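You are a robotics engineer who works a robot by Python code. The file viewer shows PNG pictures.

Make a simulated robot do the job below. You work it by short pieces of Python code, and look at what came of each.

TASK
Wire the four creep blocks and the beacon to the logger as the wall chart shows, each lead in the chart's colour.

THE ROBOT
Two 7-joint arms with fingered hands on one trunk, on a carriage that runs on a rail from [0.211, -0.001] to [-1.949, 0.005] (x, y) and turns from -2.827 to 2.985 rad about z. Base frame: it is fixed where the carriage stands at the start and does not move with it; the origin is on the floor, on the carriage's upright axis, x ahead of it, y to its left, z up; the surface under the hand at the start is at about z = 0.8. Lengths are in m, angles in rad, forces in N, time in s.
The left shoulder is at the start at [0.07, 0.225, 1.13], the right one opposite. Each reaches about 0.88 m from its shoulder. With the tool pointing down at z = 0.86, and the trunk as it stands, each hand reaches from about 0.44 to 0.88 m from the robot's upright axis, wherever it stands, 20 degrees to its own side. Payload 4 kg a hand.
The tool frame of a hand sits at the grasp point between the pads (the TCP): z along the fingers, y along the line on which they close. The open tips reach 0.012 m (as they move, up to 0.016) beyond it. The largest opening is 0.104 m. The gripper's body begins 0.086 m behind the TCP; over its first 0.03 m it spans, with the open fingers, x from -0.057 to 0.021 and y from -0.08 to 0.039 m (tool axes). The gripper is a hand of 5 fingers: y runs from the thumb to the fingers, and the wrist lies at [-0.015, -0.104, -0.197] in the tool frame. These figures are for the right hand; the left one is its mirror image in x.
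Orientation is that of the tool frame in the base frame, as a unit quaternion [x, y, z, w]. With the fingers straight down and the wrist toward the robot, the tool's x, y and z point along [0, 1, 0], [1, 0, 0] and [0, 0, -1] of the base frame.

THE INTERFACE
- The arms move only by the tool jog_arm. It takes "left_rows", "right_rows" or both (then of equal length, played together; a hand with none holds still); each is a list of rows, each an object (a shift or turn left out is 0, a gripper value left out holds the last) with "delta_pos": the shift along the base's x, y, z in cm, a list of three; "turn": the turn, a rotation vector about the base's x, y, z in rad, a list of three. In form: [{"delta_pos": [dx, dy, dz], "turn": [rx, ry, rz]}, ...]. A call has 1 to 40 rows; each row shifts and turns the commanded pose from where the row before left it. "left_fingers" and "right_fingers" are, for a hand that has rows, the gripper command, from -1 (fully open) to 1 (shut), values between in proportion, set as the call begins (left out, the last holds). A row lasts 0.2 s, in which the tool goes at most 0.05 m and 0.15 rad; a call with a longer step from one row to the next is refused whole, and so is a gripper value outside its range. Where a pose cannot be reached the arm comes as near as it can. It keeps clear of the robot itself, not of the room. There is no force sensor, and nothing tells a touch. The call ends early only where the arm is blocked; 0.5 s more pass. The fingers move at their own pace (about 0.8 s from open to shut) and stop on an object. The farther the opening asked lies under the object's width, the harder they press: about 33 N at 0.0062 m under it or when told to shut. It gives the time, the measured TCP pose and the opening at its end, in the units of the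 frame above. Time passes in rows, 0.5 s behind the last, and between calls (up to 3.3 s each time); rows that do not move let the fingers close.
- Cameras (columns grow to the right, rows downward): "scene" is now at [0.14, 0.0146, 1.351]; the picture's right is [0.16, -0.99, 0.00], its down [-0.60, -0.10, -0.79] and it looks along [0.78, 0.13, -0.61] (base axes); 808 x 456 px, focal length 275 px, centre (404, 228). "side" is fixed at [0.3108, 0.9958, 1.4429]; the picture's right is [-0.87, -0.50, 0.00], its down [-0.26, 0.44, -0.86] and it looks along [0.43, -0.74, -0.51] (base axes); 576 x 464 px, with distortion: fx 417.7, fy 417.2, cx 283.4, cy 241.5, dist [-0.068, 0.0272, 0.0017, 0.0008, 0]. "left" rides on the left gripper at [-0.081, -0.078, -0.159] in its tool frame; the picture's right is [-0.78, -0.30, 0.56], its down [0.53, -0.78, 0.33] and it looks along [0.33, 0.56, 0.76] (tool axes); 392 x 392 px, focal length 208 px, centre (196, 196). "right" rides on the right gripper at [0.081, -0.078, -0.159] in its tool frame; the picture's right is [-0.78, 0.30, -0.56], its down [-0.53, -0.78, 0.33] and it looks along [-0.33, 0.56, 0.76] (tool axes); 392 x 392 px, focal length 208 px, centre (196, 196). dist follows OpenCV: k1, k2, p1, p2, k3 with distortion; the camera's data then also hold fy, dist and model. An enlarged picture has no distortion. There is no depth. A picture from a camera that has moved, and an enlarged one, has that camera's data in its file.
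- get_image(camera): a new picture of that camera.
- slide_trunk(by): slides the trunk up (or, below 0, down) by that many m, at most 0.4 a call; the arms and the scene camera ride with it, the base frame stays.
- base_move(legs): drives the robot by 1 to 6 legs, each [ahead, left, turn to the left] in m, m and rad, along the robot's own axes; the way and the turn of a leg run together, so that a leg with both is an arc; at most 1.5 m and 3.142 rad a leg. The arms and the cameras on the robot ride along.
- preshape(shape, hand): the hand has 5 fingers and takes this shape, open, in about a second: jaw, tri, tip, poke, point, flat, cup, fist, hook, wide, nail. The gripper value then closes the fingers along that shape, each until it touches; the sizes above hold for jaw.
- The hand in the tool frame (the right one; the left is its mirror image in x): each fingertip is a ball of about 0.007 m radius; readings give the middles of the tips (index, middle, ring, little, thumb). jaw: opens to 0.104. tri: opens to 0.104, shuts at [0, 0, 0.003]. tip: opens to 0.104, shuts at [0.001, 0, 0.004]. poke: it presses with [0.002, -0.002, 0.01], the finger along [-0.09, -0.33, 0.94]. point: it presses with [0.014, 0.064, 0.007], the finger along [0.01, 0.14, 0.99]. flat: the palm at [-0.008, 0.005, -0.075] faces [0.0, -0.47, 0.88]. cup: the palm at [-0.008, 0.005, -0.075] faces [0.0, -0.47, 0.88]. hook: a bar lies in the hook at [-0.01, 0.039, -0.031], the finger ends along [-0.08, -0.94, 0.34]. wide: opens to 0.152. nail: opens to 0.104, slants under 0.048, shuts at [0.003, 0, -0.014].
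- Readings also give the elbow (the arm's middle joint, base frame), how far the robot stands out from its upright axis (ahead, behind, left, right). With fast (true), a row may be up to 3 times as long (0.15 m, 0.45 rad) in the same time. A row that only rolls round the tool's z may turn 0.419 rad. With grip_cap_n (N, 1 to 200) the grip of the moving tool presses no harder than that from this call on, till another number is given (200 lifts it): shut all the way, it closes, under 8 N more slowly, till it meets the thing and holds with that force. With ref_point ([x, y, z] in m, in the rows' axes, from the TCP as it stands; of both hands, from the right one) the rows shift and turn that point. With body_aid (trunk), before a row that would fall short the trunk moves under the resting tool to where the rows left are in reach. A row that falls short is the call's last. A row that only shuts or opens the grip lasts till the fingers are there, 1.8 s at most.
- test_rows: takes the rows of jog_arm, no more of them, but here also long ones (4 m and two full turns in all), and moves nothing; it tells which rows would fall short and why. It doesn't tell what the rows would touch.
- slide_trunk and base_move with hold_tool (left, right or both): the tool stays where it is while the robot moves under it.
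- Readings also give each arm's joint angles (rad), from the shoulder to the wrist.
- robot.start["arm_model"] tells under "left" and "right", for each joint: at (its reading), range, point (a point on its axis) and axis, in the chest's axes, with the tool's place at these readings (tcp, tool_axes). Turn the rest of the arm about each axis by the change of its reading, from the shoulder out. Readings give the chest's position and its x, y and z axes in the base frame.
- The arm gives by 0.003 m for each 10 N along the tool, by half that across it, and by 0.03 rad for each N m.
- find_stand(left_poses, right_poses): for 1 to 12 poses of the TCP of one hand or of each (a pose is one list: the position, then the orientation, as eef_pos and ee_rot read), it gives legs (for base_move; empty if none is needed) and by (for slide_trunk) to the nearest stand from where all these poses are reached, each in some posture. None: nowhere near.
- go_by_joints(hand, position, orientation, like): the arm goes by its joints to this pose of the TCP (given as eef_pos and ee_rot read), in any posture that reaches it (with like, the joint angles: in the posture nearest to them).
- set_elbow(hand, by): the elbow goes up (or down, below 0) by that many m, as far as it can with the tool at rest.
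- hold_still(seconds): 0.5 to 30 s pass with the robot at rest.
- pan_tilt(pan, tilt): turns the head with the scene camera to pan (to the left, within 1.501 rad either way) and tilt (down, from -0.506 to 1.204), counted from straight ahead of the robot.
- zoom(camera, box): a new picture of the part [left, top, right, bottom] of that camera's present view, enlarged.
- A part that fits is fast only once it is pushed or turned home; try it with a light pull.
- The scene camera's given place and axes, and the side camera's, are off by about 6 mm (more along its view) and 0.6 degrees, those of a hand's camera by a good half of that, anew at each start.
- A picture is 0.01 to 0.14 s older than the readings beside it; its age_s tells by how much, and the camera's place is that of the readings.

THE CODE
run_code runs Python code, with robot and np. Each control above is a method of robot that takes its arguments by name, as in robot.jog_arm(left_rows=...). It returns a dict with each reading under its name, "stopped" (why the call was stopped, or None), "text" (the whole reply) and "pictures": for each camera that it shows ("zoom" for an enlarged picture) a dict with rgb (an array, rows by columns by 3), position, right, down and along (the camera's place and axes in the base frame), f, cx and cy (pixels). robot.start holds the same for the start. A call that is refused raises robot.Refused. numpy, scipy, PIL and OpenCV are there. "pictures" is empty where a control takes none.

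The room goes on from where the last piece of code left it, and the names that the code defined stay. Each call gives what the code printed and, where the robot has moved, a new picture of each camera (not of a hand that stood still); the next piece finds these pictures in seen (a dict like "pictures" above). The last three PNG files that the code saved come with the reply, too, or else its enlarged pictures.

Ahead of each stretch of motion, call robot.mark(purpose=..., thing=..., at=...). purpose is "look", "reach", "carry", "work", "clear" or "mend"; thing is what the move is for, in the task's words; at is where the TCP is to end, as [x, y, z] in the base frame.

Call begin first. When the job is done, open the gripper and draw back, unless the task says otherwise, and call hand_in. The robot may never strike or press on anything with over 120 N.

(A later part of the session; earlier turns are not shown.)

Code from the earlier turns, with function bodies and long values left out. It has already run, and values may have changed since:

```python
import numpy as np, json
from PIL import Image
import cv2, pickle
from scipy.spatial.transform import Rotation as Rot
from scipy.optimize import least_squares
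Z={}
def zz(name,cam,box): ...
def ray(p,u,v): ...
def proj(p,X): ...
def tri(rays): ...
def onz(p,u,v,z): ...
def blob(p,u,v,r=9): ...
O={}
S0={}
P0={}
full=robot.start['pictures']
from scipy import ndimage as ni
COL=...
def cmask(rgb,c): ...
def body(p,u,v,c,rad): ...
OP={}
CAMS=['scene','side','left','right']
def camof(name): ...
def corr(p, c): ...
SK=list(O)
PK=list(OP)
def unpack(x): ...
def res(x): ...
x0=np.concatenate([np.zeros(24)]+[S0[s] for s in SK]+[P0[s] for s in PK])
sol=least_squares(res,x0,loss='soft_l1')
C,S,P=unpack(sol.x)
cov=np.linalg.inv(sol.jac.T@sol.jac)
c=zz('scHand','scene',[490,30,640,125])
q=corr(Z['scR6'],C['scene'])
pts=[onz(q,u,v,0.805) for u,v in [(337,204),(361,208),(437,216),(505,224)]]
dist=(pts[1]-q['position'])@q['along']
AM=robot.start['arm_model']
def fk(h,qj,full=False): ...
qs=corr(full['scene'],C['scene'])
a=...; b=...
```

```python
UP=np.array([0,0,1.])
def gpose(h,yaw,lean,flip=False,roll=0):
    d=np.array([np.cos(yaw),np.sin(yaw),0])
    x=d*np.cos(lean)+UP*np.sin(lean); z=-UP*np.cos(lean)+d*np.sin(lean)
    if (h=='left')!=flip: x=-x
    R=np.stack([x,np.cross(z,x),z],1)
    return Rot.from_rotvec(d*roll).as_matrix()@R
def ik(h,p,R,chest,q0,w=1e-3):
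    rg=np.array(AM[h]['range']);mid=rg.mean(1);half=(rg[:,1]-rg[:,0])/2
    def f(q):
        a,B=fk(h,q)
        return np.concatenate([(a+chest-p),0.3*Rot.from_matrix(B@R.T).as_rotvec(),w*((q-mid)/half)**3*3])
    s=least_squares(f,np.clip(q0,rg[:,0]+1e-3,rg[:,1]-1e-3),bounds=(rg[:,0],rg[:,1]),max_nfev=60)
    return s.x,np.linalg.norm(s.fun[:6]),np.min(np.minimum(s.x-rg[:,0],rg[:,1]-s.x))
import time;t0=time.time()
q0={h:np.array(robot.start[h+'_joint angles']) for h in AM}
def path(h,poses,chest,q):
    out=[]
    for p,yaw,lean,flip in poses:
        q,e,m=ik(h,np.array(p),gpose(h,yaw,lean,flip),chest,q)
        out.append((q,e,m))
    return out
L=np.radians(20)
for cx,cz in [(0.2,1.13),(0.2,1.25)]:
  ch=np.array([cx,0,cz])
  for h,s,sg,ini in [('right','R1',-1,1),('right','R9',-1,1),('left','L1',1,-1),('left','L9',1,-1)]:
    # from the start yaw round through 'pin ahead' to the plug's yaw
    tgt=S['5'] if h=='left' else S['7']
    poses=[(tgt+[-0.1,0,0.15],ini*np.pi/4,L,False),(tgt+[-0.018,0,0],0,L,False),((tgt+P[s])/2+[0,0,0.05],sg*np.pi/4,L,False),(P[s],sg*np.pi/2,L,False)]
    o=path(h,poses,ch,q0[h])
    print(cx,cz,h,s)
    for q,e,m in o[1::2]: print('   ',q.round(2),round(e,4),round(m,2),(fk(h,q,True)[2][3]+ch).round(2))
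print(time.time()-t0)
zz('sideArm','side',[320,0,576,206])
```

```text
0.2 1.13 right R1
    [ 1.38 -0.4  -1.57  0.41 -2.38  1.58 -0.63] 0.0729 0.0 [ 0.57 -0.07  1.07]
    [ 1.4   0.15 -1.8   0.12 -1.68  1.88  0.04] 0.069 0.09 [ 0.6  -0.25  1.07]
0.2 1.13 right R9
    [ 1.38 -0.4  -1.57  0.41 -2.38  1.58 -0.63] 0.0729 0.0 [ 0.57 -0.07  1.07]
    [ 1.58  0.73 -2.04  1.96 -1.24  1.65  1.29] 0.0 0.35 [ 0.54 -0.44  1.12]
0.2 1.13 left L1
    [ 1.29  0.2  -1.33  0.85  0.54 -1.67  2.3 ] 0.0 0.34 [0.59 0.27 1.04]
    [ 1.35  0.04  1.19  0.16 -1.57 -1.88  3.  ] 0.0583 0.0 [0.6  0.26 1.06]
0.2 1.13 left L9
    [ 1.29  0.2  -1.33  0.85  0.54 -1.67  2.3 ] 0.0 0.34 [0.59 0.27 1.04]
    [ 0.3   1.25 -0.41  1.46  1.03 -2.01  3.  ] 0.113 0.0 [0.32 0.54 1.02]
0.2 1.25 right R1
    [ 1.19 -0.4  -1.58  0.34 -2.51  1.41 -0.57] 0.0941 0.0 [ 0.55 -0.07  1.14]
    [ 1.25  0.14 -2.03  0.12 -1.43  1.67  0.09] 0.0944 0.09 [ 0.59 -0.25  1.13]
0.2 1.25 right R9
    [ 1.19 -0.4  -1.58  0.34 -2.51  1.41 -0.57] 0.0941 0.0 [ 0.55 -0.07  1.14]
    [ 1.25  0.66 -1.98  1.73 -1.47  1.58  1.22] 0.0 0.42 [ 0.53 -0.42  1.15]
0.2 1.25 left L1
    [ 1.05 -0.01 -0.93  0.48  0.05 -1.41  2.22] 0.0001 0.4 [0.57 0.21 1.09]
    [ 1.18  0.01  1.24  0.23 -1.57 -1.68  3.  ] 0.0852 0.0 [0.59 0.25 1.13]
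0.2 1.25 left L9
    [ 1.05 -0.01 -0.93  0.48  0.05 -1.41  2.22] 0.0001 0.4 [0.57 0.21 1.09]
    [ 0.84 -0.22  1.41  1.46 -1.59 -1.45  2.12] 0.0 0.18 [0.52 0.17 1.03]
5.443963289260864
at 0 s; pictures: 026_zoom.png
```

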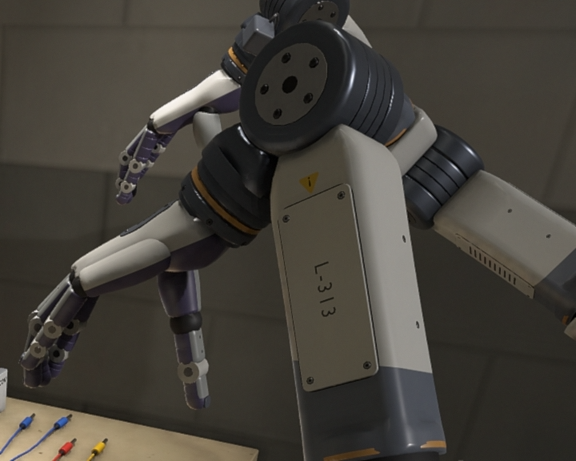

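```python
zz('scCorner','scene',[500,0,808,456]);
zz('sideCorner','side',[230,0,480,230])
for uv in [(541,375),(549,450)]: print(uv,onz(qs,*uv,0.0).round(3))
```

```text
(541, 375) [ 0.834 -0.517  0.   ]
(549, 450) [ 0.542 -0.484  0.   ]
at 0 s; pictures: 027_zoom.png, 028_zoom.png
```

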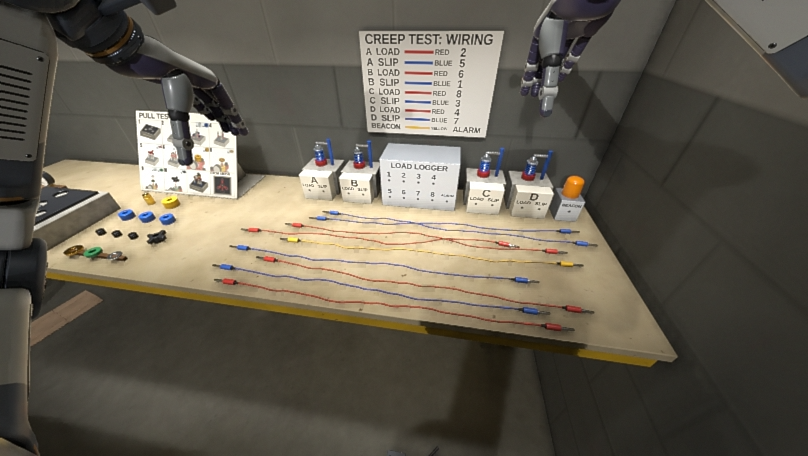

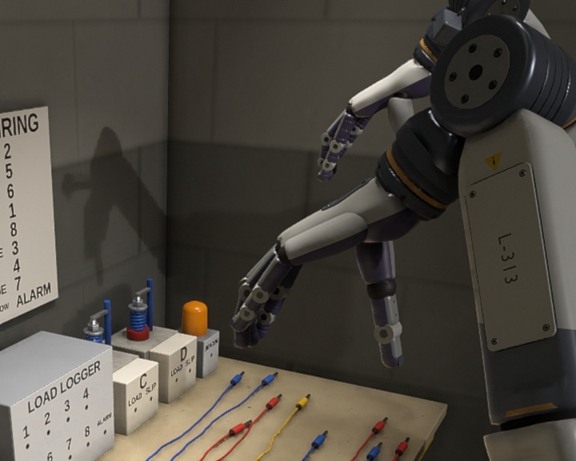

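```python
def _rod(a,t):
    K=np.array([[0,-a[2],a[1]],[a[2],0,-a[0]],[-a[1],a[0],0]]);return np.eye(3)+np.sin(t)*K+(1-np.cos(t))*K@K
MD={h:dict(ax=[np.array(a)/np.linalg.norm(a) for a in AM[h]['axis']],pt=np.array(AM[h]['point']),at=np.array(AM[h]['at']),tcp=np.array(AM[h]['tcp']),T=np.array(AM[h]['tool_axes']).T,rg=np.array(AM[h]['range'])) for h in AM}
def fkj(h,q):
    m=MD[h];R=np.eye(3);t=np.zeros(3);ps=[];ax=[]
    for i in range(7):
        p=m['pt'][i];ps.append(R@p+t);ax.append(R@m['ax'][i])
        Ri=_rod(m['ax'][i],q[i]-m['at'][i]);t=R@(p-Ri@p)+t;R=R@Ri
    p=R@m['tcp']+t;ps=np.array(ps);ax=np.array(ax)
    J=np.vstack([np.cross(ax,p-ps).T,0.3*ax.T])
    return p,R@m['T'],J,ps
def ik2(h,p,R,q,it=60):
    m=MD[h];rg=m['rg'];mid=rg.mean(1);half=(rg[:,1]-rg[:,0])/2;q=np.array(q,float)
    for k in range(it):
        a,B,J,ps=fkj(h,q)
        e=np.concatenate([p-a,0.3*cv2.Rodrigues(R@B.T)[0].ravel()])
        Ji=J.T@np.linalg.inv(J@J.T+1e-4*np.eye(6))
        g=-((q-mid)/half)**5*0.25 if k<it-10 else np.zeros(7)
        dq=Ji@e+(np.eye(7)-Ji@J)@g
        dq*=min(1,0.3/np.abs(dq).max()) if np.abs(dq).max()>0 else 1
        q=np.clip(q+dq,rg[:,0],rg[:,1])
    return q,np.linalg.norm(e),np.min(np.minimum(q-rg[:,0],rg[:,1]-q)),ps
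def tochest(st,p,R):
    Rz=_rod(UP,st[1]);o=np.array([st[0],0,st[2]])
    return Rz.T@(p-o),Rz.T@R,Rz,o
def solve(h,st,p,R,q):
    pc,Rc,Rz,o=tochest(st,np.array(p),R)
    q,e,m,ps=ik2(h,pc,Rc,q)
    return q,e,m,ps@Rz.T+o
L=np.radians(28)
t0=time.time()
qi=np.array([1.3,0.6,-1.6,1.2,-1.6,1.4,-0.8])
for hd in (45,60,75):
  for cz in (1.13,1.22):
    st=(0.205,np.radians(hd),cz);print('--',hd,cz)
    line=[]
    for k in ['R1','R2','R5','R7','R9','L1','L4','L8','L9']:
        q,e,m,ps=solve('right',st,P[k],gpose('right',np.pi/2*(1 if k[0]=='L' else -1),L),qi)
        line.append(f"{k}:{e*1e3:.0f}/{m:.2f}")
    print(' '.join(line));line=[]
    for k,ro in [('AL',35),('AS',35),('BL',20),('BS',20),('5',0),('1',0),('8',0),('CL',0),('BE',0)]:
        q,e,m,ps=solve('right',st,S[k]-[0.018,0,0],gpose('right',0,L,roll=np.radians(ro)),qi)
        line.append(f"{k}:{e*1e3:.0f}/{m:.2f}")
    print(' '.join(line))
print(time.time()-t0)
print(gpose('right',0,L,roll=np.radians(35))@[-0.015,-0.104,-0.197])
```

```text
-- 45 1.13
R1:0/0.12 R2:0/0.19 R5:0/0.40 R7:0/0.31 R9:0/0.12 L1:0/0.42 L4:15/0.14 L8:0/0.15 L9:0/0.20
AL:87/0.04 AS:44/0.30 BL:9/0.31 BS:0/0.49 5:0/0.27 1:0/0.21 8:0/0.26 CL:0/0.26 BE:0/0.64
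-- 45 1.22
R1:0/0.27 R2:0/0.37 R5:0/0.49 R7:0/0.50 R9:0/0.32 L1:0/0.31 L4:49/0.16 L8:0/0.04 L9:0/0.14
AL:110/0.00 AS:65/0.05 BL:28/0.30 BS:0/0.44 5:0/0.39 1:0/0.30 8:0/0.38 CL:0/0.42 BE:0/0.51
-- 60 1.13
R1:0/0.38 R2:0/0.61 R5:0/0.55 R7:0/0.33 R9:0/0.10 L1:0/0.31 L4:0/0.58 L8:0/0.54 L9:0/0.52
AL:29/0.30 AS:0/0.50 BL:0/0.46 BS:0/0.44 5:0/0.23 1:0/0.14 8:0/0.18 CL:0/0.46 BE:0/0.46
-- 60 1.22
R1:0/0.39 R2:0/0.67 R5:0/0.79 R7:0/0.51 R9:0/0.31 L1:0/0.17 L4:0/0.52 L8:0/0.45 L9:0/0.43
AL:49/0.30 AS:7/0.00 BL:0/0.60 BS:0/0.58 5:0/0.35 1:0/0.26 8:0/0.36 CL:0/0.56 BE:0/0.52
-- 75 1.13
R1:0/0.18 R2:0/0.26 R5:0/0.48 R7:0/0.42 R9:0/0.18 L1:0/0.27 L4:0/0.45 L8:0/0.49 L9:0/0.50
AL:0/0.61 AS:0/0.63 BL:0/0.41 BS:0/0.39 5:0/0.16 1:0/0.02 8:0/0.44 CL:0/0.47 BE:0/0.28
-- 75 1.22
R1:13/0.00 R2:0/0.26 R5:0/0.66 R7:0/0.60 R9:0/0.38 L1:0/0.09 L4:0/0.39 L8:0/0.39 L9:0/0.38
AL:0/0.27 AS:0/0.80 BL:0/0.58 BS:0/0.57 5:0/0.35 1:0/0.21 8:0/0.52 CL:0/0.70 BE:0/0.15
4.504167795181274
[-0.10573011 -0.01053729  0.19636728]
at 0 s; pictures: none, as the robot has not moved
```

```python
def plist(p,R): return [float(v) for v in p]+[float(v) for v in Rot.from_matrix(R).as_quat()]
poses=[plist(P[k],gpose('right',np.pi/2*(1 if k[0]=='L' else -1),L)) for k in ['R1','R2','R9','L1','L4','L9']]+[plist(S[k]-[0.018,0,0],gpose('right',0,L,roll=np.radians(ro))) for k,ro in [('AL',35),('BS',20),('1',0),('8',0),('BE',0)]]
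r=robot.find_stand(right_poses=poses);print(r['text'])
zz('sideBody','side',[330,230,576,464]);zz('rightBase','right',[0,270,122,392]);zz('leftBase','left',[250,230,392,372])
```

```text
legs: None
by: None
at 0 s; pictures: scene, side, 030_zoom.png, 031_zoom.png, 032_zoom.png
```

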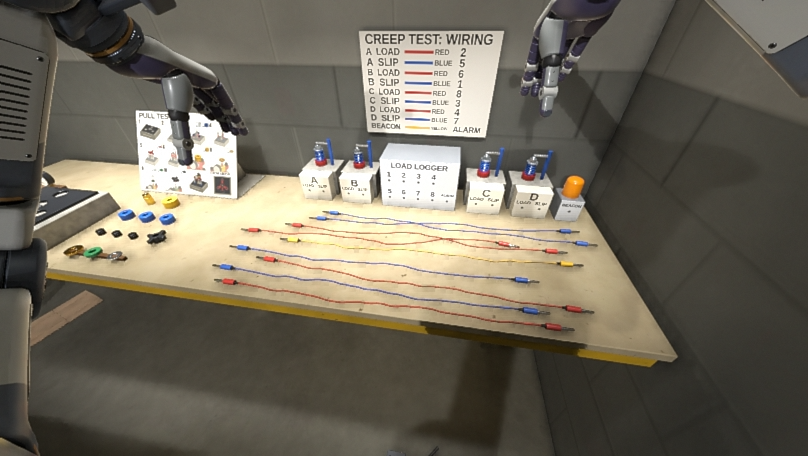

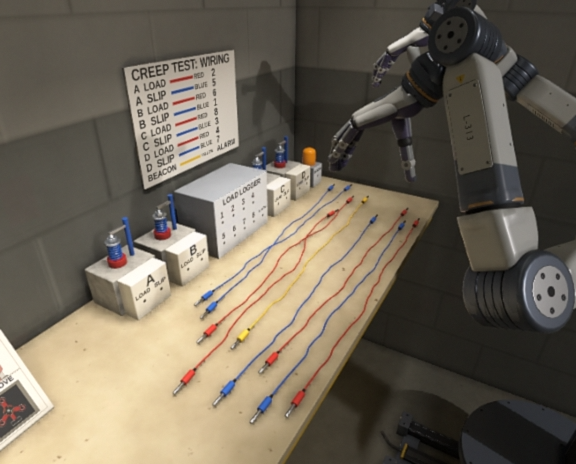

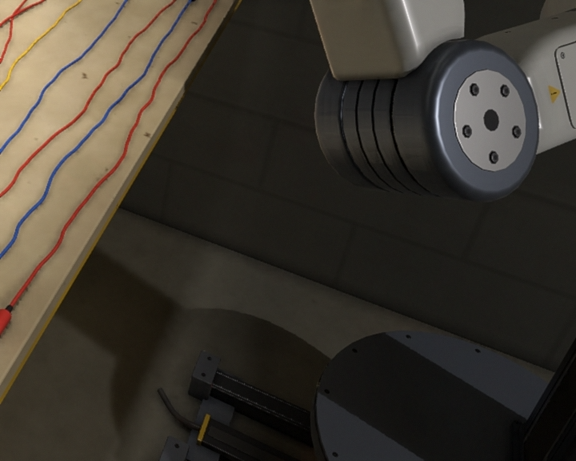

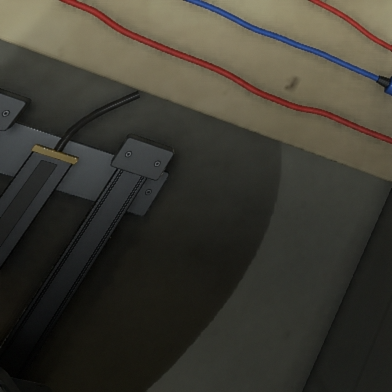

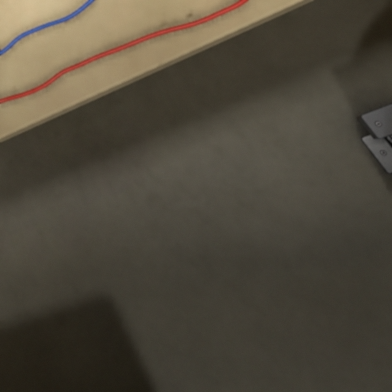

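```python
names=['R1','R2','R9','L1','L4','L9','AL','BS','1','8','BE']
def fs(sub,hand='right_poses'):
    r=robot.find_stand(**{hand:[poses[names.index(s)] for s in sub]});print(sub,r['legs'],r['by'])
for s in names: fs([s])
fs(['R1','R2','R9','8','BE','1']);fs(['L1','L4','L9','AL','BS','1'])
```

```text
['R1'] [[0.2108, -0.0006, 0.0], [0.0, 0.0, 1.047]] -0.1
['R2'] [[0.2108, -0.0006, 0.0], [0.0, 0.0, 0.524]] -0.1
['R9'] [[0.0777, -0.0002, 0.0]] 0.0
['L1'] [[0.15, -0.0004, 0.0], [0.0, 0.0, 1.047]] -0.1
['L4'] [[0.1527, -0.0004, 0.0], [0.0, 0.0, 1.571]] 0.0
['L9'] [[0.0777, -0.0002, 0.0], [0.0, 0.0, 1.047]] 0.0
['AL'] [[0.2108, -0.0006, 0.0], [0.0, 0.0, 1.571]] -0.1
['BS'] [[0.2108, -0.0006, 0.0], [0.0, 0.0, 1.571]] 0.0
['1'] [[0.2108, -0.0006, 0.0], [0.0, 0.0, 1.047]] 0.0
['8'] [[0.15, -0.0004, 0.0], [0.0, 0.0, 1.047]] 0.0
['BE'] [[0.2108, -0.0006, 0.0], [0.0, 0.0, 0.262]] 0.0
['R1', 'R2', 'R9', '8', 'BE', '1'] [[0.2108, -0.0006, 0.0], [0.0, 0.0, 1.047]] 0.0
['L1', 'L4', 'L9', 'AL', 'BS', '1'] [[0.2108, -0.0006, 0.0], [0.0, 0.0, 1.571]] 0.0
at 0 s; pictures: scene, side
```

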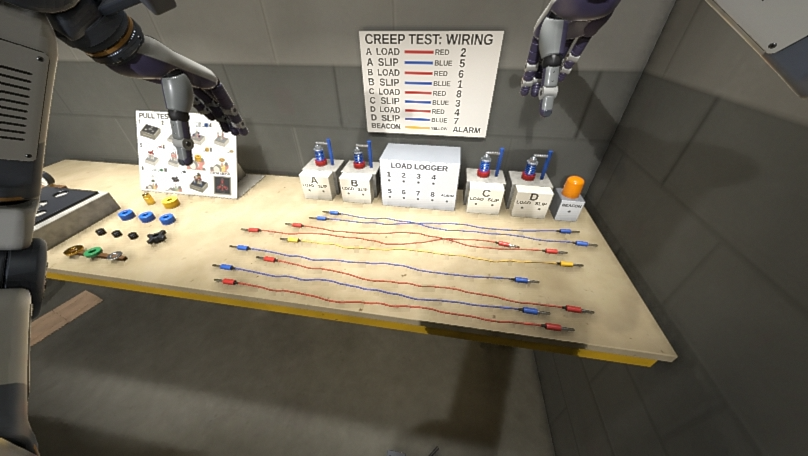

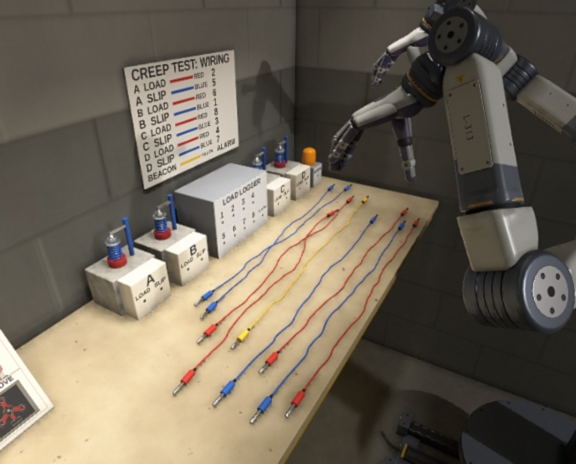

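```python
zz('scX1','scene',[350,195,485,271])
zz('rightJaw','right',[130,130,280,340])
robot.mark(purpose='reach',thing='blue lead',at=[0.88,0.387,0.805])
r=robot.preshape(shape='tip',hand='right');print(r['text'])
zz('scHand2','scene',[490,20,660,125]);zz('rightTip','right',[130,130,330,330])
Image.fromarray(Z['scX1']['rgb']).save('x1.png');Image.fromarray(Z['scHand2']['rgb']).save('h2.png');Image.fromarray(Z['rightTip']['rgb']).resize((784,784),Image.BICUBIC).save('h3.png')
```

```text
t: 0.9
left_eef_pos: [0.5044, 0.3703, 1.2003]
left_ee_rot: [0.707, 0.708, 0.0, 0.0]
left_finger_gap: 0.1039
left_shape: jaw
left_fingertips: [[-0.0052, 0.0579, 0.0028], [0.0117, 0.0587, 0.0036], [0.028, 0.0595, -0.0001], [0.0426, 0.0572, -0.0201], [-0.0003, -0.0587, 0.0023]]
left_joint angles: [1.491, 0.995, -0.529, 1.754, 1.246, -2.011, 0.487]
left_elbow: [0.2648, 0.5043, 1.1346]
right_eef_pos: [0.611, -0.1027, 1.2514]
right_ee_rot: [0.707, 0.707, 0.0, 0.0]
right_finger_gap: 0.1032
right_shape: tip
right_fingertips: [[0.0014, 0.0582, 0.0032], [-0.0092, -0.0022, -0.0429], [-0.0257, -0.0079, -0.0495], [-0.0369, -0.0077, -0.0554], [0.0, -0.0597, 0.0024]]
right_joint angles: [1.977, 0.387, -1.192, 1.288, -1.868, 1.777, -2.313]
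right_elbow: [0.3647, -0.3356, 1.2615]
trunk travel left (down, up): [-0.625, 0.315]
robot x, y, heading: [-0.0009, 0.0032, -0.002]
stands out: [0.679, 2.17, 0.583, 0.415]
chest position: [-0.0009, 0.0002, 1.13]
chest axes: [[1.0, 0.0, 0.0], [0.0, 1.0, 0.0], [0.0, 0.0, 1.0]]
head pan, tilt: [0.161, 0.66]
at 1 s; pictures: scene, side, x1.png, h2.png, h3.png
```

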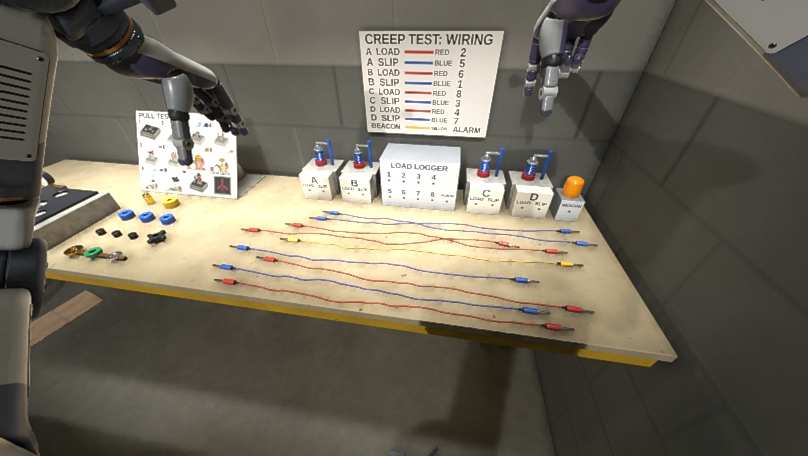

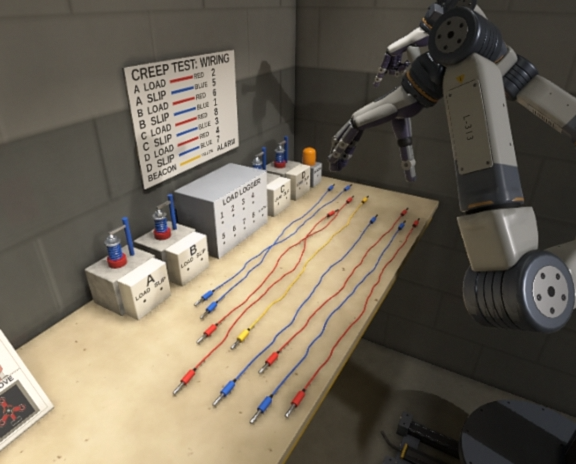

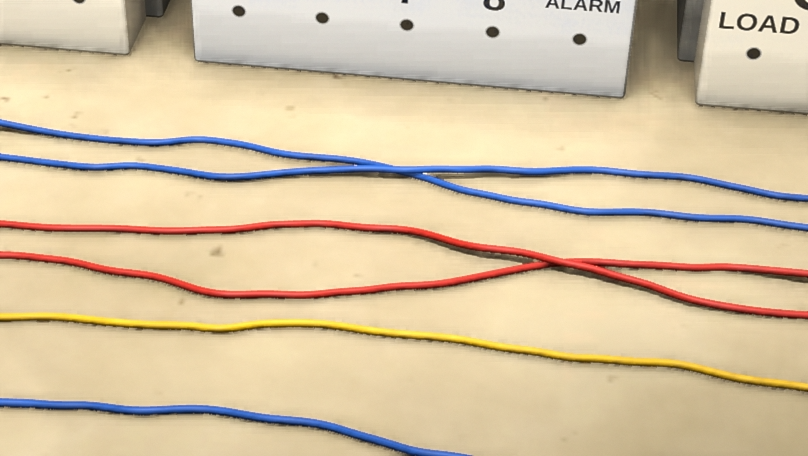

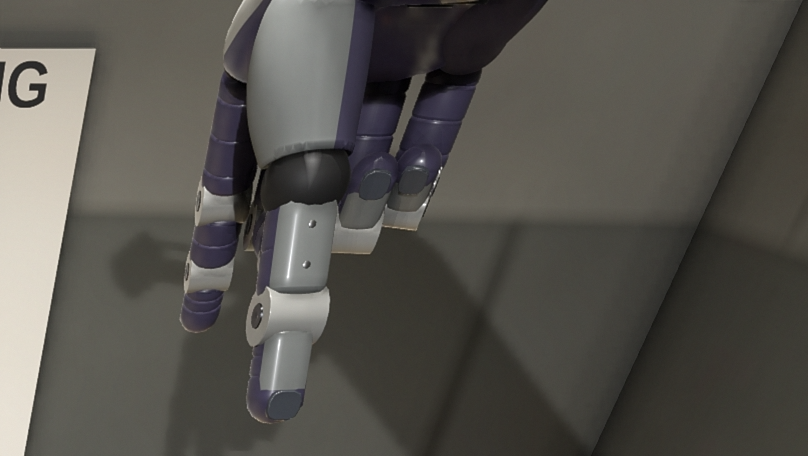

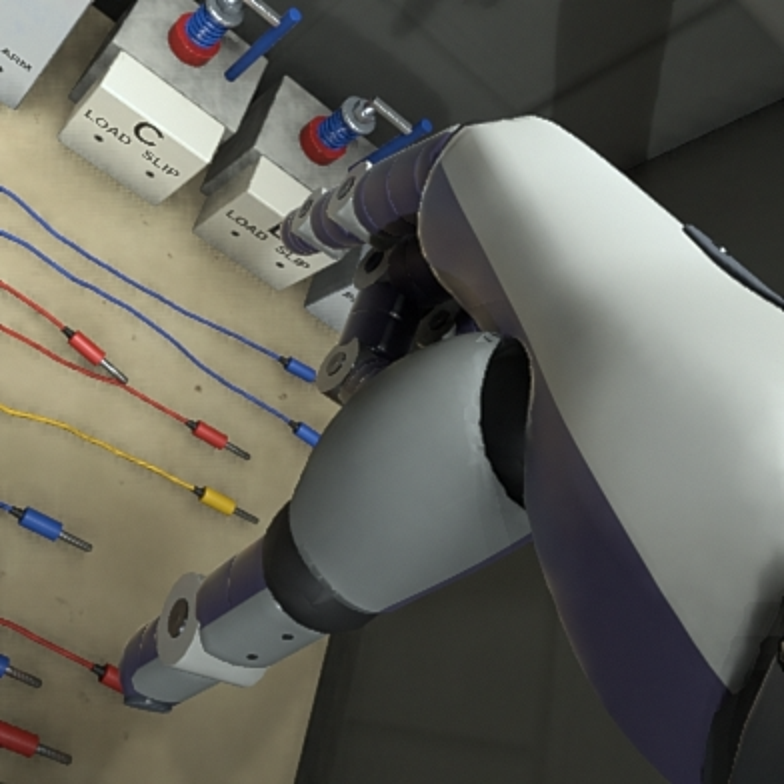

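```python
DIM=dict(bl=0.030,br=0.007,pl=0.029,pr=0.0032,ch=0.002)
_a=np.linspace(0,2*np.pi,48,endpoint=False)
def circ(c,d,r):
    e1=np.cross(d,[0.1,0.2,1.]);e1/=np.linalg.norm(e1);e2=np.cross(d,e1)
    return c+r*(np.cos(_a)[:,None]*e1+np.sin(_a)[:,None]*e2)
def hulls(p,c,d,D=None):
    D=D or DIM;h=D['bl']/2
    parts={'bar':[(-h,D['br']-0.0008),(-h+0.0008,D['br']),(h-0.0008,D['br']),(h,D['br']-0.0008)],
           'pin':[(h,D['pr']),(h+D['pl']-D['ch'],D['pr']),(h+D['pl'],D['pr']*0.45)],
           'boot':[(-h,0.0036),(-h-0.010,0.0024)]}
    out={}
    for k,pr in parts.items():
        uv=proj(p,np.vstack([circ(c+s*d,d,r) for s,r in pr]))
        idx=cv2.convexHull(uv.astype(np.float32),returnPoints=False).ravel()
        out[k]=uv[idx]
    return out
def sdist(poly,pts):
    e=np.roll(poly,-1,0)-poly;l=np.linalg.norm(e,axis=1);ok=l>1e-3
    n=np.stack([e[ok,1],-e[ok,0]],1)/l[ok,None]
    if ((poly.mean(0)-poly[ok])*n).sum(1).mean()>0:n=-n
    D=((pts[:,None,:]-poly[ok][None])*n[None]).sum(2)
    return D.max(1)
def sample(poly,step):
    pp=np.vstack([poly,poly[:1]]);s=np.r_[0,np.cumsum(np.linalg.norm(np.diff(pp,axis=0),axis=1))]
    t=np.arange(0,s[-1],step);f=lambda t:np.stack([np.interp(t%s[-1],s,pp[:,0]),np.interp(t%s[-1],s,pp[:,1])],1)
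    pts=f(t);tg=f(t+0.7)-f(t-0.7);n=np.stack([tg[:,1],-tg[:,0]],1);n/=np.linalg.norm(n,axis=1)[:,None]
    n*=np.sign(((pts-poly.mean(0))*n).sum(1))[:,None]
    return pts,n
def chroma(rgb,c):
    a=rgb.astype(float)+8;R,G,B=a[...,0],a[...,1],a[...,2]
    if c=='b': return np.clip(((B-R)/(B+R)-0.08)/0.25,0,1)
    if c=='r': return np.clip(((R-G)/(R+G)-0.14)/0.25,0,1)
    if c=='y': return np.clip(((R-B)/(R+B)-0.3)/0.22,0,1)*np.clip((G/R-0.5)/0.15,0,1)
def dirv(yaw,pit): return np.array([np.cos(yaw)*np.cos(pit),np.sin(yaw)*np.cos(pit),np.sin(pit)])
def edges(p,c,d,col,rng,pin=True,occl=None):
    H=hulls(p,c,d);out={}
    ch=p.setdefault('_ch'+col,None)
    if ch is None: ch=p['_ch'+col]=cv2.GaussianBlur(chroma(p['rgb'],col),(0,0),0.6)
    g=cv2.GaussianBlur(p['rgb'].astype(float).mean(2),(0,0),0.7)
    t=np.arange(-rng,rng+0.01,0.25)
    for k in (['bar','pin'] if pin else ['bar']):
        pts,n=sample(H[k],2.0)
        keep=np.ones(len(pts),bool)
        for o in H:
            if o!=k and not(k=='pin' and o=='boot'): keep&=sdist(H[o],pts)>2
        if occl is not None:
            for o in occl: keep&=sdist(o,pts)>1
        keep&=(pts[:,0]>rng+1)&(pts[:,1]>rng+1)&(pts[:,0]<g.shape[1]-rng-1)&(pts[:,1]<g.shape[0]-rng-1)
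        pts,n=pts[keep],n[keep]
        if len(pts)==0: out[k]=pts;continue
        xy=pts[:,None,:]+t[None,:,None]*n[:,None,:]-0.5
        pr=ni.map_coordinates(ch if k=='bar' else g,[xy[...,1],xy[...,0]],order=1)
        gr=np.gradient(pr,axis=1)*4
        gr=-gr if k=='bar' else gr/(pr+20)
        gr=ni.gaussian_filter1d(gr,2,axis=1)*np.exp(-0.5*(t/(rng*0.9))**2)
        i=gr.argmax(1);ok=(gr.max(1)>(0.08 if k=='bar' else 0.03))&(i>0)&(i<len(t)-1)
        out[k]=(pts+t[i][:,None]*n)[ok]
    return out
def fitplug(views,c,yaw,pit,col,fixz=None,rngs=(8,5,3,2),pin=True,prior=None,occl=None):
    x=np.r_[c,yaw,pit]
    for rng in rngs:
        E=[edges(p,x[:3],dirv(*x[3:]),col,rng,pin,None if occl is None else occl[i]) for i,p in enumerate(views)]
        def f(y):
            r=[]
            for p,e in zip(views,E):
                H=hulls(p,y[:3],dirv(*y[3:]))
                for k in e:
                    if len(e[k]): r.append(sdist(H[k],e[k])*(1 if k=='bar' else 0.7))
            if fixz is not None: r.append([(y[2]-fixz)*1e5,y[4]*1e3])
            if prior is not None: r.append(prior(y))
            return np.concatenate(r)
        s=least_squares(f,x,loss='soft_l1',f_scale=0.7,x_scale=[1e-3]*3+[0.03]*2,diff_step=None,max_nfev=25);x=s.x
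    return x,E,np.median(np.abs(s.fun))
def overlay(p,c,d,E=None,pad=40,size=500,extra=None):
    H=hulls(p,c,d);al=np.vstack(list(H.values())+([np.array(extra).reshape(-1,2)] if extra is not None else []))
    m=(al.min(0)+al.max(0))/2;hw=(al.max(0)-al.min(0)).max()/2+pad;sc=size/(2*hw)
    M=np.array([[sc,0,-(m[0]-hw-0.5)*sc-0.5],[0,sc,-(m[1]-hw-0.5)*sc-0.5]])
    im=cv2.warpAffine(p['rgb'],M,(size,size),flags=cv2.INTER_CUBIC).copy()
    T=lambda uv:np.round(((np.asarray(uv)-(m-hw))*sc-0.5)*8).astype(np.int32)
    for k in H: cv2.polylines(im,[T(H[k])],True,(0,255,0),1,cv2.LINE_AA,3)
    if E:
        for k in E:
            for uv in E[k]: cv2.circle(im,tuple(T(uv)),8,(255,0,255),-1,cv2.LINE_AA,3)
    if extra is not None:
        for uv in np.array(extra).reshape(-1,2): cv2.circle(im,tuple(T(uv)),20,(0,255,255),1,cv2.LINE_AA,3)
    return im
PY={};tiles=[]
for k in P:
    im='scPL' if k[0]=='L' else 'scPR'
    v=corr(Z[im],C['scene'])
    x,E,m=fitplug([v],P[k],np.pi/2*(1 if k[0]=='L' else -1)-(0.25 if k=='R3' else 0),0,COL[k],fixz=0.805,rngs=(5,3,2))
    PY[k]=x[3];print(k,x[:3].round(4),np.degrees(x[3]).round(1),m.round(2))
    tiles.append(overlay(v,x[:3],dirv(*x[3:]),None,8,260))
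Image.fromarray(np.vstack([np.hstack(tiles[i*6:i*6+6]) for i in range(3)])).save('a.png')
for hd in (85,95):
  for cz in (1.05,1.13):
    st=(0.208,np.radians(hd),cz)
    print(hd,cz,[(ro,round(solve('right',st,S['AL']-[0.018,0,0],gpose('right',0,L,roll=np.radians(ro)),qi)[1]*1e3)) for ro in (0,10,15,20)])
```

```text
L1 [0.8793 0.3854 0.805 ] 88.1 0.51
L2 [0.8417 0.416  0.805 ] 95.3 0.57
L3 [0.7939 0.4797 0.805 ] 90.3 0.35
L4 [0.7486 0.6062 0.805 ] 94.2 0.07
L5 [0.7221 0.4575 0.805 ] 91.6 0.18
L6 [0.6659 0.5893 0.805 ] 89.7 0.41
L7 [0.6332 0.4835 0.805 ] 86.9 0.16
L8 [0.5868 0.5848 0.805 ] 88.7 0.41
L9 [0.5407 0.5433 0.805 ] 89.5 0.2
R1 [ 0.8935 -0.3718  0.805 ] -88.1 0.54
R2 [ 0.8386 -0.403   0.805 ] -94.7 0.43
R3 [ 0.8007 -0.1746  0.805 ] -109.1 0.43
R4 [ 0.7893 -0.3059  0.805 ] -91.6 0.3
R5 [ 0.7415 -0.3331  0.805 ] -90.1 0.29
R6 [ 0.6633 -0.2021  0.805 ] -91.4 0.53
R7 [ 0.5901 -0.3065  0.805 ] -93.8 0.22
R8 [ 0.57   -0.2065  0.805 ] -92.7 0.56
R9 [ 0.5343 -0.2478  0.805 ] -91.6 0.26
85 1.05 [(0, 27), (10, 9), (15, 0), (20, 0)]
85 1.13 [(0, 39), (10, 14), (15, 1), (20, 0)]
95 1.05 [(0, 9), (10, 0), (15, 0), (20, 0)]
95 1.13 [(0, 16), (10, 0), (15, 0), (20, 0)]
at 1 s; pictures: a.png
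```

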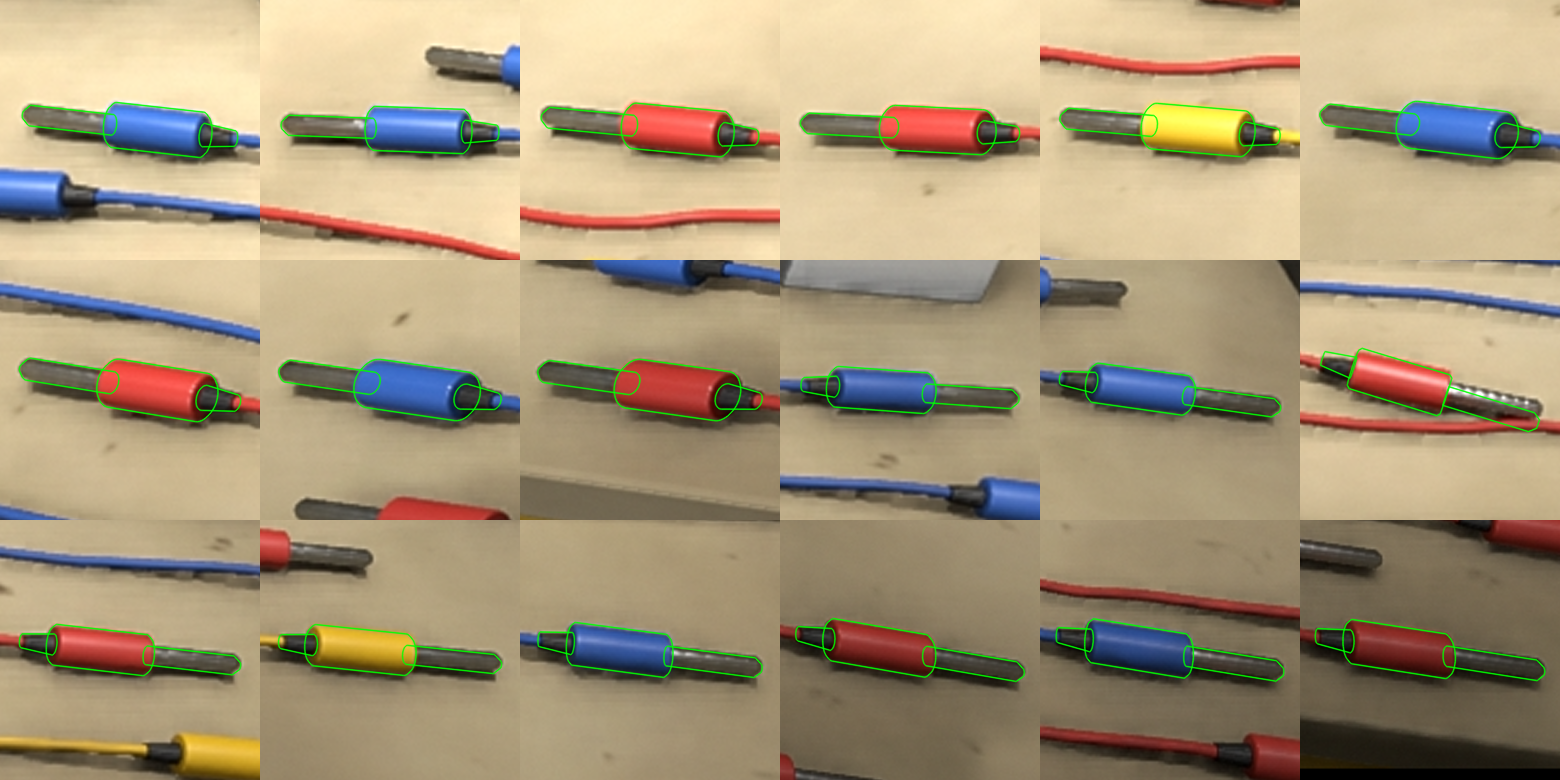

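```python
def brief(r):
    print('stopped',r['stopped'],'t',r['t'],'pos',r['right_eef_pos'],'rot',r['right_ee_rot'],'gap',r['right_finger_gap'],'\n q',r['right_joint angles'],'elbow',r['right_elbow'],'chest',r['chest position'],'base',r['robot x, y, heading'])
robot.mark(purpose='reach',thing='blue lead',at=[0.842,0.416,0.805])
r=robot.base_move(legs=[[0.208,0,0],[0,0,1.2]]);print(r['text'])
if r['stopped'] is None:
    r=robot.pan_tilt(pan=-1.1,tilt=0.75);brief(r)
```

```text
t: 5.7
left_eef_pos: [0.0548, 0.6058, 1.1991]
left_ee_rot: [0.191, 0.982, 0.0, 0.0]
left_finger_gap: 0.1039
left_shape: jaw
left_fingertips: [[-0.0052, 0.0579, 0.0028], [0.0117, 0.0587, 0.0036], [0.028, 0.0595, -0.0001], [0.0426, 0.0572, -0.0201], [-0.0003, -0.0587, 0.0023]]
left_joint angles: [1.491, 0.995, -0.529, 1.756, 1.246, -2.011, 0.487]
left_elbow: [-0.1589, 0.4348, 1.1293]
right_eef_pos: [0.5336, 0.5293, 1.251]
right_ee_rot: [0.192, 0.981, 0.0, -0.001]
right_finger_gap: 0.1038
right_shape: tip
right_fingertips: [[0.001, 0.0587, 0.0015], [-0.0092, -0.003, -0.0468], [-0.0249, -0.0067, -0.0547], [-0.0357, -0.0082, -0.0617], [-0.0003, -0.0606, 0.0017]]
right_joint angles: [1.977, 0.387, -1.192, 1.288, -1.868, 1.777, -2.313]
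right_elbow: [0.655, 0.2113, 1.2609]
trunk travel left (down, up): [-0.625, 0.315]
robot x, y, heading: [0.2117, -0.002, 1.186]
stands out: [0.68, 1.004, 2.253, 0.415]
chest position: [0.2087, 0.0002, 1.1308]
chest axes: [[0.3757, 0.9267, -0.0001], [-0.9267, 0.3757, 0.0004], [0.0004, -0.0001, 1.0]]
head pan, tilt: [0.161, 0.66]
stopped None t 7.5 pos [0.5333, 0.5276, 1.2506] rot [0.191, 0.982, 0.0, -0.001] gap 0.1038 
 q [1.977, 0.387, -1.192, 1.288, -1.868, 1.777, -2.313] elbow [0.655, 0.2113, 1.2609] chest [0.2083, 0.0003, 1.1308] base [0.2117, -0.002, 1.187]
at 7 s; pictures: scene, right, left, side
```

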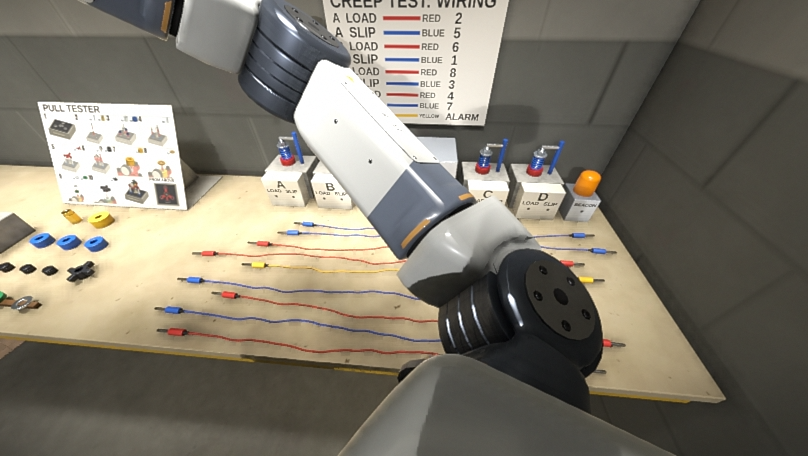

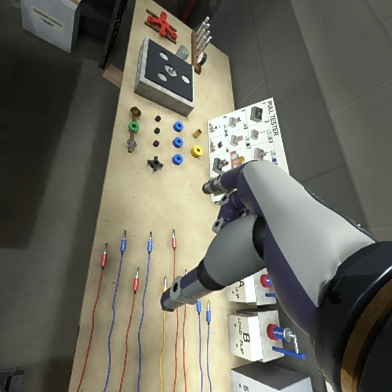

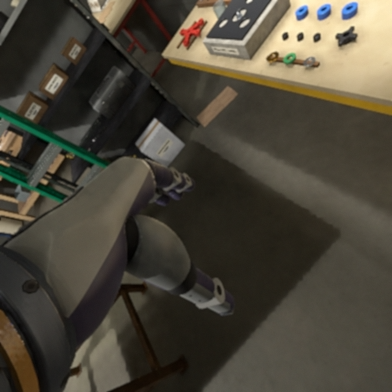

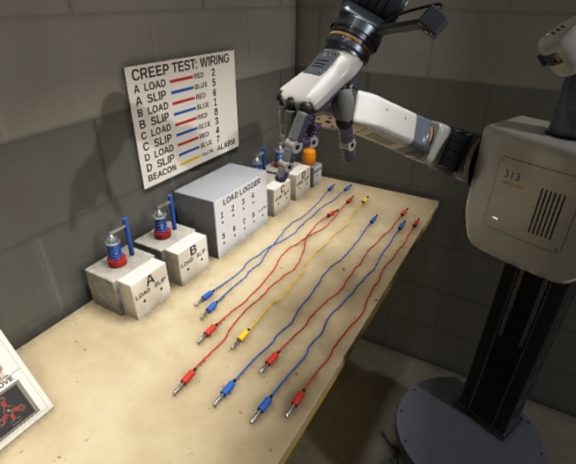

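```python
import io,contextlib
LAST={'r':r}
def cur():
    r=LAST['r'];return np.array(r['right_eef_pos']),Rot.from_quat(r['right_ee_rot']).as_matrix()
FULL={}
def fullpic(cam):
    p=robot.get_image(camera=cam)['pictures'][cam];FULL[cam]=p;return p
def zoomat(cam,X,half,name=None,shift=(0,0)):
    p=FULL[cam];u,v=proj(corr(p,C[cam]),X);u+=shift[0];v+=shift[1];Hh,W=p['rgb'].shape[:2]
    hw=half;hh=half*Hh/W
    u=min(max(u,hw),W-hw);v=min(max(v,hh),Hh-hh)
    z=robot.zoom(camera=cam,box=[int(round(u-hw)),int(round(v-hh)),int(round(u+hw)),int(round(v+hh))])['pictures']['zoom']
    z['cam']=cam
    if name: Z[name]=z
    return z
def cc(z): return corr(z,C[z['cam']])
# observation store: (picture, pose group, feature, uv, sigma)
OBS=[]
for k in Z: Z[k]['cam']=camof(k)
for s in O:
    for k,uv in O[s].items(): OBS.append((Z[k],Z[k]['cam']+'0',s,np.array(uv),0.4))
PC={}
def plugpix(z,c,yaw,col,rngs=(8,5,3,2),pin=True):
    v=cc(z);dep=(c-v['position'])@v['along']
    pr=lambda y:np.array([((y[:3]-v['position'])@v['along']-dep)*1e4,(y[3]-yaw)*300,y[4]*300])
    x,E,m=fitplug([v],c,yaw,0,col,rngs=rngs,prior=pr,pin=pin)
    return proj(v,x[:3]),x,m,len(E['bar'])
for c in ('scene','right','side'): fullpic(c)
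z1=zoomat('right',P['L5']+[-0.08,0.08,0],50,'right1a');z2=zoomat('right',P['L2'],45,'right1b');z3=zoomat('scene',P['L3']+[-0.05,0.02,0],110,'sc1a');z4=zoomat('scene',S['DL'],80,'sc1b');z5=zoomat('scene',S['AS'],70,'sc1c')
Image.fromarray(np.hstack([z1['rgb'],z2['rgb']])).save('a.png')
```

```text
at 7 s; pictures: a.png
```

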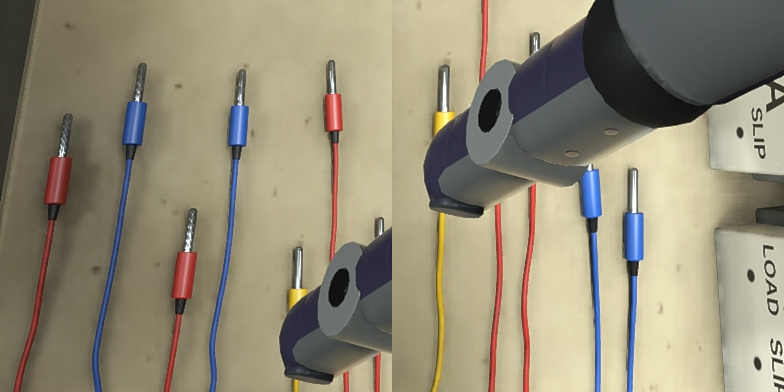

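```python
PF={k:P[k].copy() for k in P}
for k in PF: PF[k][1]+=-0.0018*np.sign(PF[k][1])
PY['R3']=np.radians(-101)
def addplug(z,grp,k,sig=0.8,**kw):
    uv,x,m,n=plugpix(z,PF[k],PY[k],COL[k],**kw)
    OBS.append((z,grp,k,uv,sig));return overlay(cc(z),x[:3],dirv(*x[3:]),None,6,160)
def addsock(z,grp,s,sig=0.4,r=9):
    uv0=proj(cc(z),S[s]);uv=np.array(blob(z,*uv0,r));OBS.append((z,grp,s,uv,sig));return (uv-uv0).round(1)
tiles=[]
for k in OP:
    for im in OP[k]: tiles.append(addplug(Z[im],Z[im]['cam']+'0',k,rngs=(4,3,2),pin=k!='R3'))
for k in ['L9','L8','L7','L6','L4']: tiles.append(addplug(z1,'right1',k))
tiles.append(addplug(z2,'right1','L1'))
for k in ['L%d'%i for i in range(1,10)]: tiles.append(addplug(z3,'scene1',k))
for s in ['AS','BL','BS']: print(s,addsock(z2,'right1',s,r=12))
for s in ['DL','DS','BE']: print(s,addsock(z4,'scene1',s,r=12))
for s in ['AL','AS','BL']: print(s,addsock(z5,'scene1',s,r=12))
while len(tiles)%10: tiles.append(np.zeros_like(tiles[0]))
Image.fromarray(np.vstack([np.hstack(tiles[i:i+10]) for i in range(0,len(tiles),10)])).save('a.png')
def bundle(verbose=True):
    global C
    feats=sorted({o[2] for o in OBS});grps=sorted({o[1] for o in OBS if not o[1].startswith('side')})
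    fi={f:24+3*i for i,f in enumerate(feats)};n0=24+3*len(feats);gi={g:n0+6*i for i,g in enumerate(grps)}
    get=lambda f:S[f] if f in S else PF[f]
    x0=np.concatenate([C[c] for c in CAMS]+[get(f) for f in feats]+[GC.get(g,np.zeros(6)) for g in grps])
    pics={}
    for z,g,f,uv,sg in OBS: pics.setdefault(id(z),[z,g,[],[],[]]);e=pics[id(z)];e[2].append(fi[f]);e[3].append(uv);e[4].append(sg)
    low=[fi[s]+2 for s in feats if s in S and s not in '1234'];pz=[fi[s]+2 for s in feats if s in PF]
    def f(x):
        r=[]
        for i,c in enumerate(CAMS):
            sr,st=(0.007,0.004) if c in('scene','side') else (0.004,0.0025)
            r+=[x[6*i:6*i+3]/sr,x[6*i+3:6*i+6]/np.array([st,st,st*1.5])]
        for g in grps: r+=[x[gi[g]:gi[g]+3]/0.0008,x[gi[g]+3:gi[g]+6]/0.0005]
        for z,g,ix,uv,sg in pics.values():
            i=CAMS.index(z['cam']);c=x[6*i:6*i+6]+(x[gi[g]:gi[g]+6] if g in gi else 0)
            X=np.array([x[j:j+3] for j in ix]);r.append(((proj(corr(z,c),X)-uv)/np.array(sg)[:,None]).ravel())
        r+=[(x[low]-x[low].mean())/0.0002,(x[pz]-x[pz].mean())/0.0003]
        return np.concatenate(r)
    s=least_squares(f,x0,loss='soft_l1',x_scale=1e-3,max_nfev=15);x=s.x
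    for i,c in enumerate(CAMS): C[c]=x[6*i:6*i+6]
    for k in feats: (S if k in S else PF)[k]=x[fi[k]:fi[k]+3]
    for g in grps: GC[g]=x[gi[g]:gi[g]+6]
    sd=np.sqrt(np.diag(np.linalg.inv(s.jac.T@s.jac)))
    if verbose:
        print('rms',np.sqrt((s.fun**2).mean()).round(2),'max',np.abs(s.fun).max().round(1))
        for i,c in enumerate(CAMS): print(c,(C[c]*1e3).round(1),(sd[6*i:6*i+6]*1e3).round(1))
        for k in ['AL','1','7','BE','L2','R1']: print(k,get(k).round(4),(sd[fi[k]:fi[k]+3]*1e3).round(1))
        print({g:(GC[g]*1e3).round(1).tolist() for g in grps})
GC={}
t0=time.time();bundle();print(time.time()-t0)
```

```text
Traceback (most recent call last):
  File "code20", line 12, in <module>
    for im in OP[k]: tiles.append(addplug(Z[im],Z[im]['cam']+'0',k,rngs=(4,3,2),pin=k!='R3'))
                                  ~~~~~~~^^^^^^^^^^^^^^^^^^^^^^^^^^^^^^^^^^^^^^^^^^^^^^^^^^^
  File "code20", line 6, in addplug
    uv,x,m,n=plugpix(z,PF[k],PY[k],COL[k],**kw)
             ~~~~~~~^^^^^^^^^^^^^^^^^^^^^^^^^^^
  File "code19", line 28, in plugpix
    return proj(v,x[:3]),x,m,len(E['bar'])
                                 ~^^^^^^^
TypeError: list indices must be integers or slices, not str
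at 7 s; pictures: none, as the robot has not moved
```

```python
def plugpix(z,c,yaw,col,rngs=(8,5,3,2),pin=True):
    v=cc(z);dep=(c-v['position'])@v['along']
    pr=lambda y:np.array([((y[:3]-v['position'])@v['along']-dep)*1e4,(y[3]-yaw)*300,y[4]*300])
    x,E,m=fitplug([v],c,yaw,0,col,rngs=rngs,prior=pr,pin=pin)
    return proj(v,x[:3]),x,m,len(E[0]['bar'])
tiles=[]
for k in OP:
    for im in OP[k]: tiles.append(addplug(Z[im],Z[im]['cam']+'0',k,rngs=(4,3,2),pin=k!='R3'))
for k in ['L9','L8','L7','L6','L4']: tiles.append(addplug(z1,'right1',k))
tiles.append(addplug(z2,'right1','L1'))
for k in ['L%d'%i for i in range(1,10)]: tiles.append(addplug(z3,'scene1',k))
for s in ['AS','BL','BS']: print(s,addsock(z2,'right1',s,r=12))
for s in ['DL','DS','BE']: print(s,addsock(z4,'scene1',s,r=12))
for s in ['AL','AS','BL']: print(s,addsock(z5,'scene1',s,r=12))
while len(tiles)%10: tiles.append(np.zeros_like(tiles[0]))
Image.fromarray(np.vstack([np.hstack(tiles[i:i+10]) for i in range(0,len(tiles),10)])).save('a.png')
def bundle(verbose=True):
    global C
    feats=sorted({o[2] for o in OBS});grps=sorted({o[1] for o in OBS if not o[1].startswith('side')})
    fi={f:24+3*i for i,f in enumerate(feats)};n0=24+3*len(feats);gi={g:n0+6*i for i,g in enumerate(grps)}
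    get=lambda f:S[f] if f in S else PF[f]
    x0=np.concatenate([C[c] for c in CAMS]+[get(f) for f in feats]+[GC.get(g,np.zeros(6)) for g in grps])
    pics={}
    for z,g,f,uv,sg in OBS: pics.setdefault(id(z),[z,g,[],[],[]]);e=pics[id(z)];e[2].append(fi[f]);e[3].append(uv);e[4].append(sg)
    low=[fi[s]+2 for s in feats if s in S and s not in '1234'];pz=[fi[s]+2 for s in feats if s in PF]
    def f(x):
        r=[]
        for i,c in enumerate(CAMS):
            sr,st=(0.007,0.004) if c in('scene','side') else (0.004,0.0025)
            r+=[x[6*i:6*i+3]/sr,x[6*i+3:6*i+6]/np.array([st,st,st*1.5])]
        for g in grps: r+=[x[gi[g]:gi[g]+3]/0.0008,x[gi[g]+3:gi[g]+6]/0.0005]
        for z,g,ix,uv,sg in pics.values():
            i=CAMS.index(z['cam']);c=x[6*i:6*i+6]+(x[gi[g]:gi[g]+6] if g in gi else 0)
            X=np.array([x[j:j+3] for j in ix]);r.append(((proj(corr(z,c),X)-uv)/np.array(sg)[:,None]).ravel())
        r+=[(x[low]-x[low].mean())/0.0002,(x[pz]-x[pz].mean())/0.0003]
        return np.concatenate(r)
    s=least_squares(f,x0,loss='soft_l1',x_scale=1e-3,max_nfev=15);x=s.x
    for i,c in enumerate(CAMS): C[c]=x[6*i:6*i+6]
    for k in feats: (S if k in S else PF)[k]=x[fi[k]:fi[k]+3]
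    for g in grps: GC[g]=x[gi[g]:gi[g]+6]
    sd=np.sqrt(np.diag(np.linalg.inv(s.jac.T@s.jac)))
    if verbose:
        print('rms',np.sqrt((s.fun**2).mean()).round(2),'max',np.abs(s.fun).max().round(1))
        for i,c in enumerate(CAMS): print(c,(C[c]*1e3).round(1),(sd[6*i:6*i+6]*1e3).round(1))
        for k in ['AL','1','7','BE','L2','R1']: print(k,get(k).round(4),(sd[fi[k]:fi[k]+3]*1e3).round(1))
        print({g:(GC[g]*1e3).round(1).tolist() for g in grps})
GC={}
t0=time.time();bundle();print(time.time()-t0)
```

```text
AS [ 3.5 -0.4]
BL [ 3.6 -0.4]
BS [ 3.6 -0.4]
DL [0.9 1.1]
DS [1.  1.1]
BE [1.  1.2]
AL [-0.8  1.1]
AS [-0.8  1.1]
BL [-0.5  1.2]
rms 0.28 max 2.3
scene [-4.6 -5.5  5.3 -2.8 -3.4  5.3] [1.5 2.  1.5 1.3 2.1 1.8]
side [ 5.6  0.4 -0.6 -1.   2.9  0.9] [0.9 1.9 1.5 2.3 2.4 2.6]
left [-2.5  1.7  0.1  0.3 -0.   0.4] [2.9 2.1 1.9 1.8 1.8 2.1]
right [-0.5  1.4  2.  -0.6 -0.2 -6.9] [2.1 1.9 1.8 1.7 1.5 2.1]
AL [0.9615 0.5075 0.8389] [2.7 2.2 2.9]
1 [0.9602 0.2056 0.9038] [2.6 1.9 2.8]
7 [0.9597 0.1057 0.8388] [2.7 1.9 2.9]
BE [ 0.9575 -0.3884  0.8389] [3.1 2.6 2.9]
L2 [0.8419 0.4178 0.8056] [2.4 1.9 2.9]
R1 [ 0.8932 -0.3688  0.8056] [2.9 2.5 2.9]
{'left0': [-0.1, 0.1, 0.0, 0.0, -0.0, 0.0], 'right0': [-0.0, 0.3, 0.2, 0.1, -0.0, -0.0], 'right1': [-0.0, -0.2, -0.1, -0.1, 0.0, -0.0], 'scene0': [-0.1, -0.0, -0.0, 0.0, 0.0, 0.0], 'scene1': [0.1, -0.0, 0.1, -0.0, -0.1, 0.0]}
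8.066452980041504
at 7 s; pictures: a.png
```

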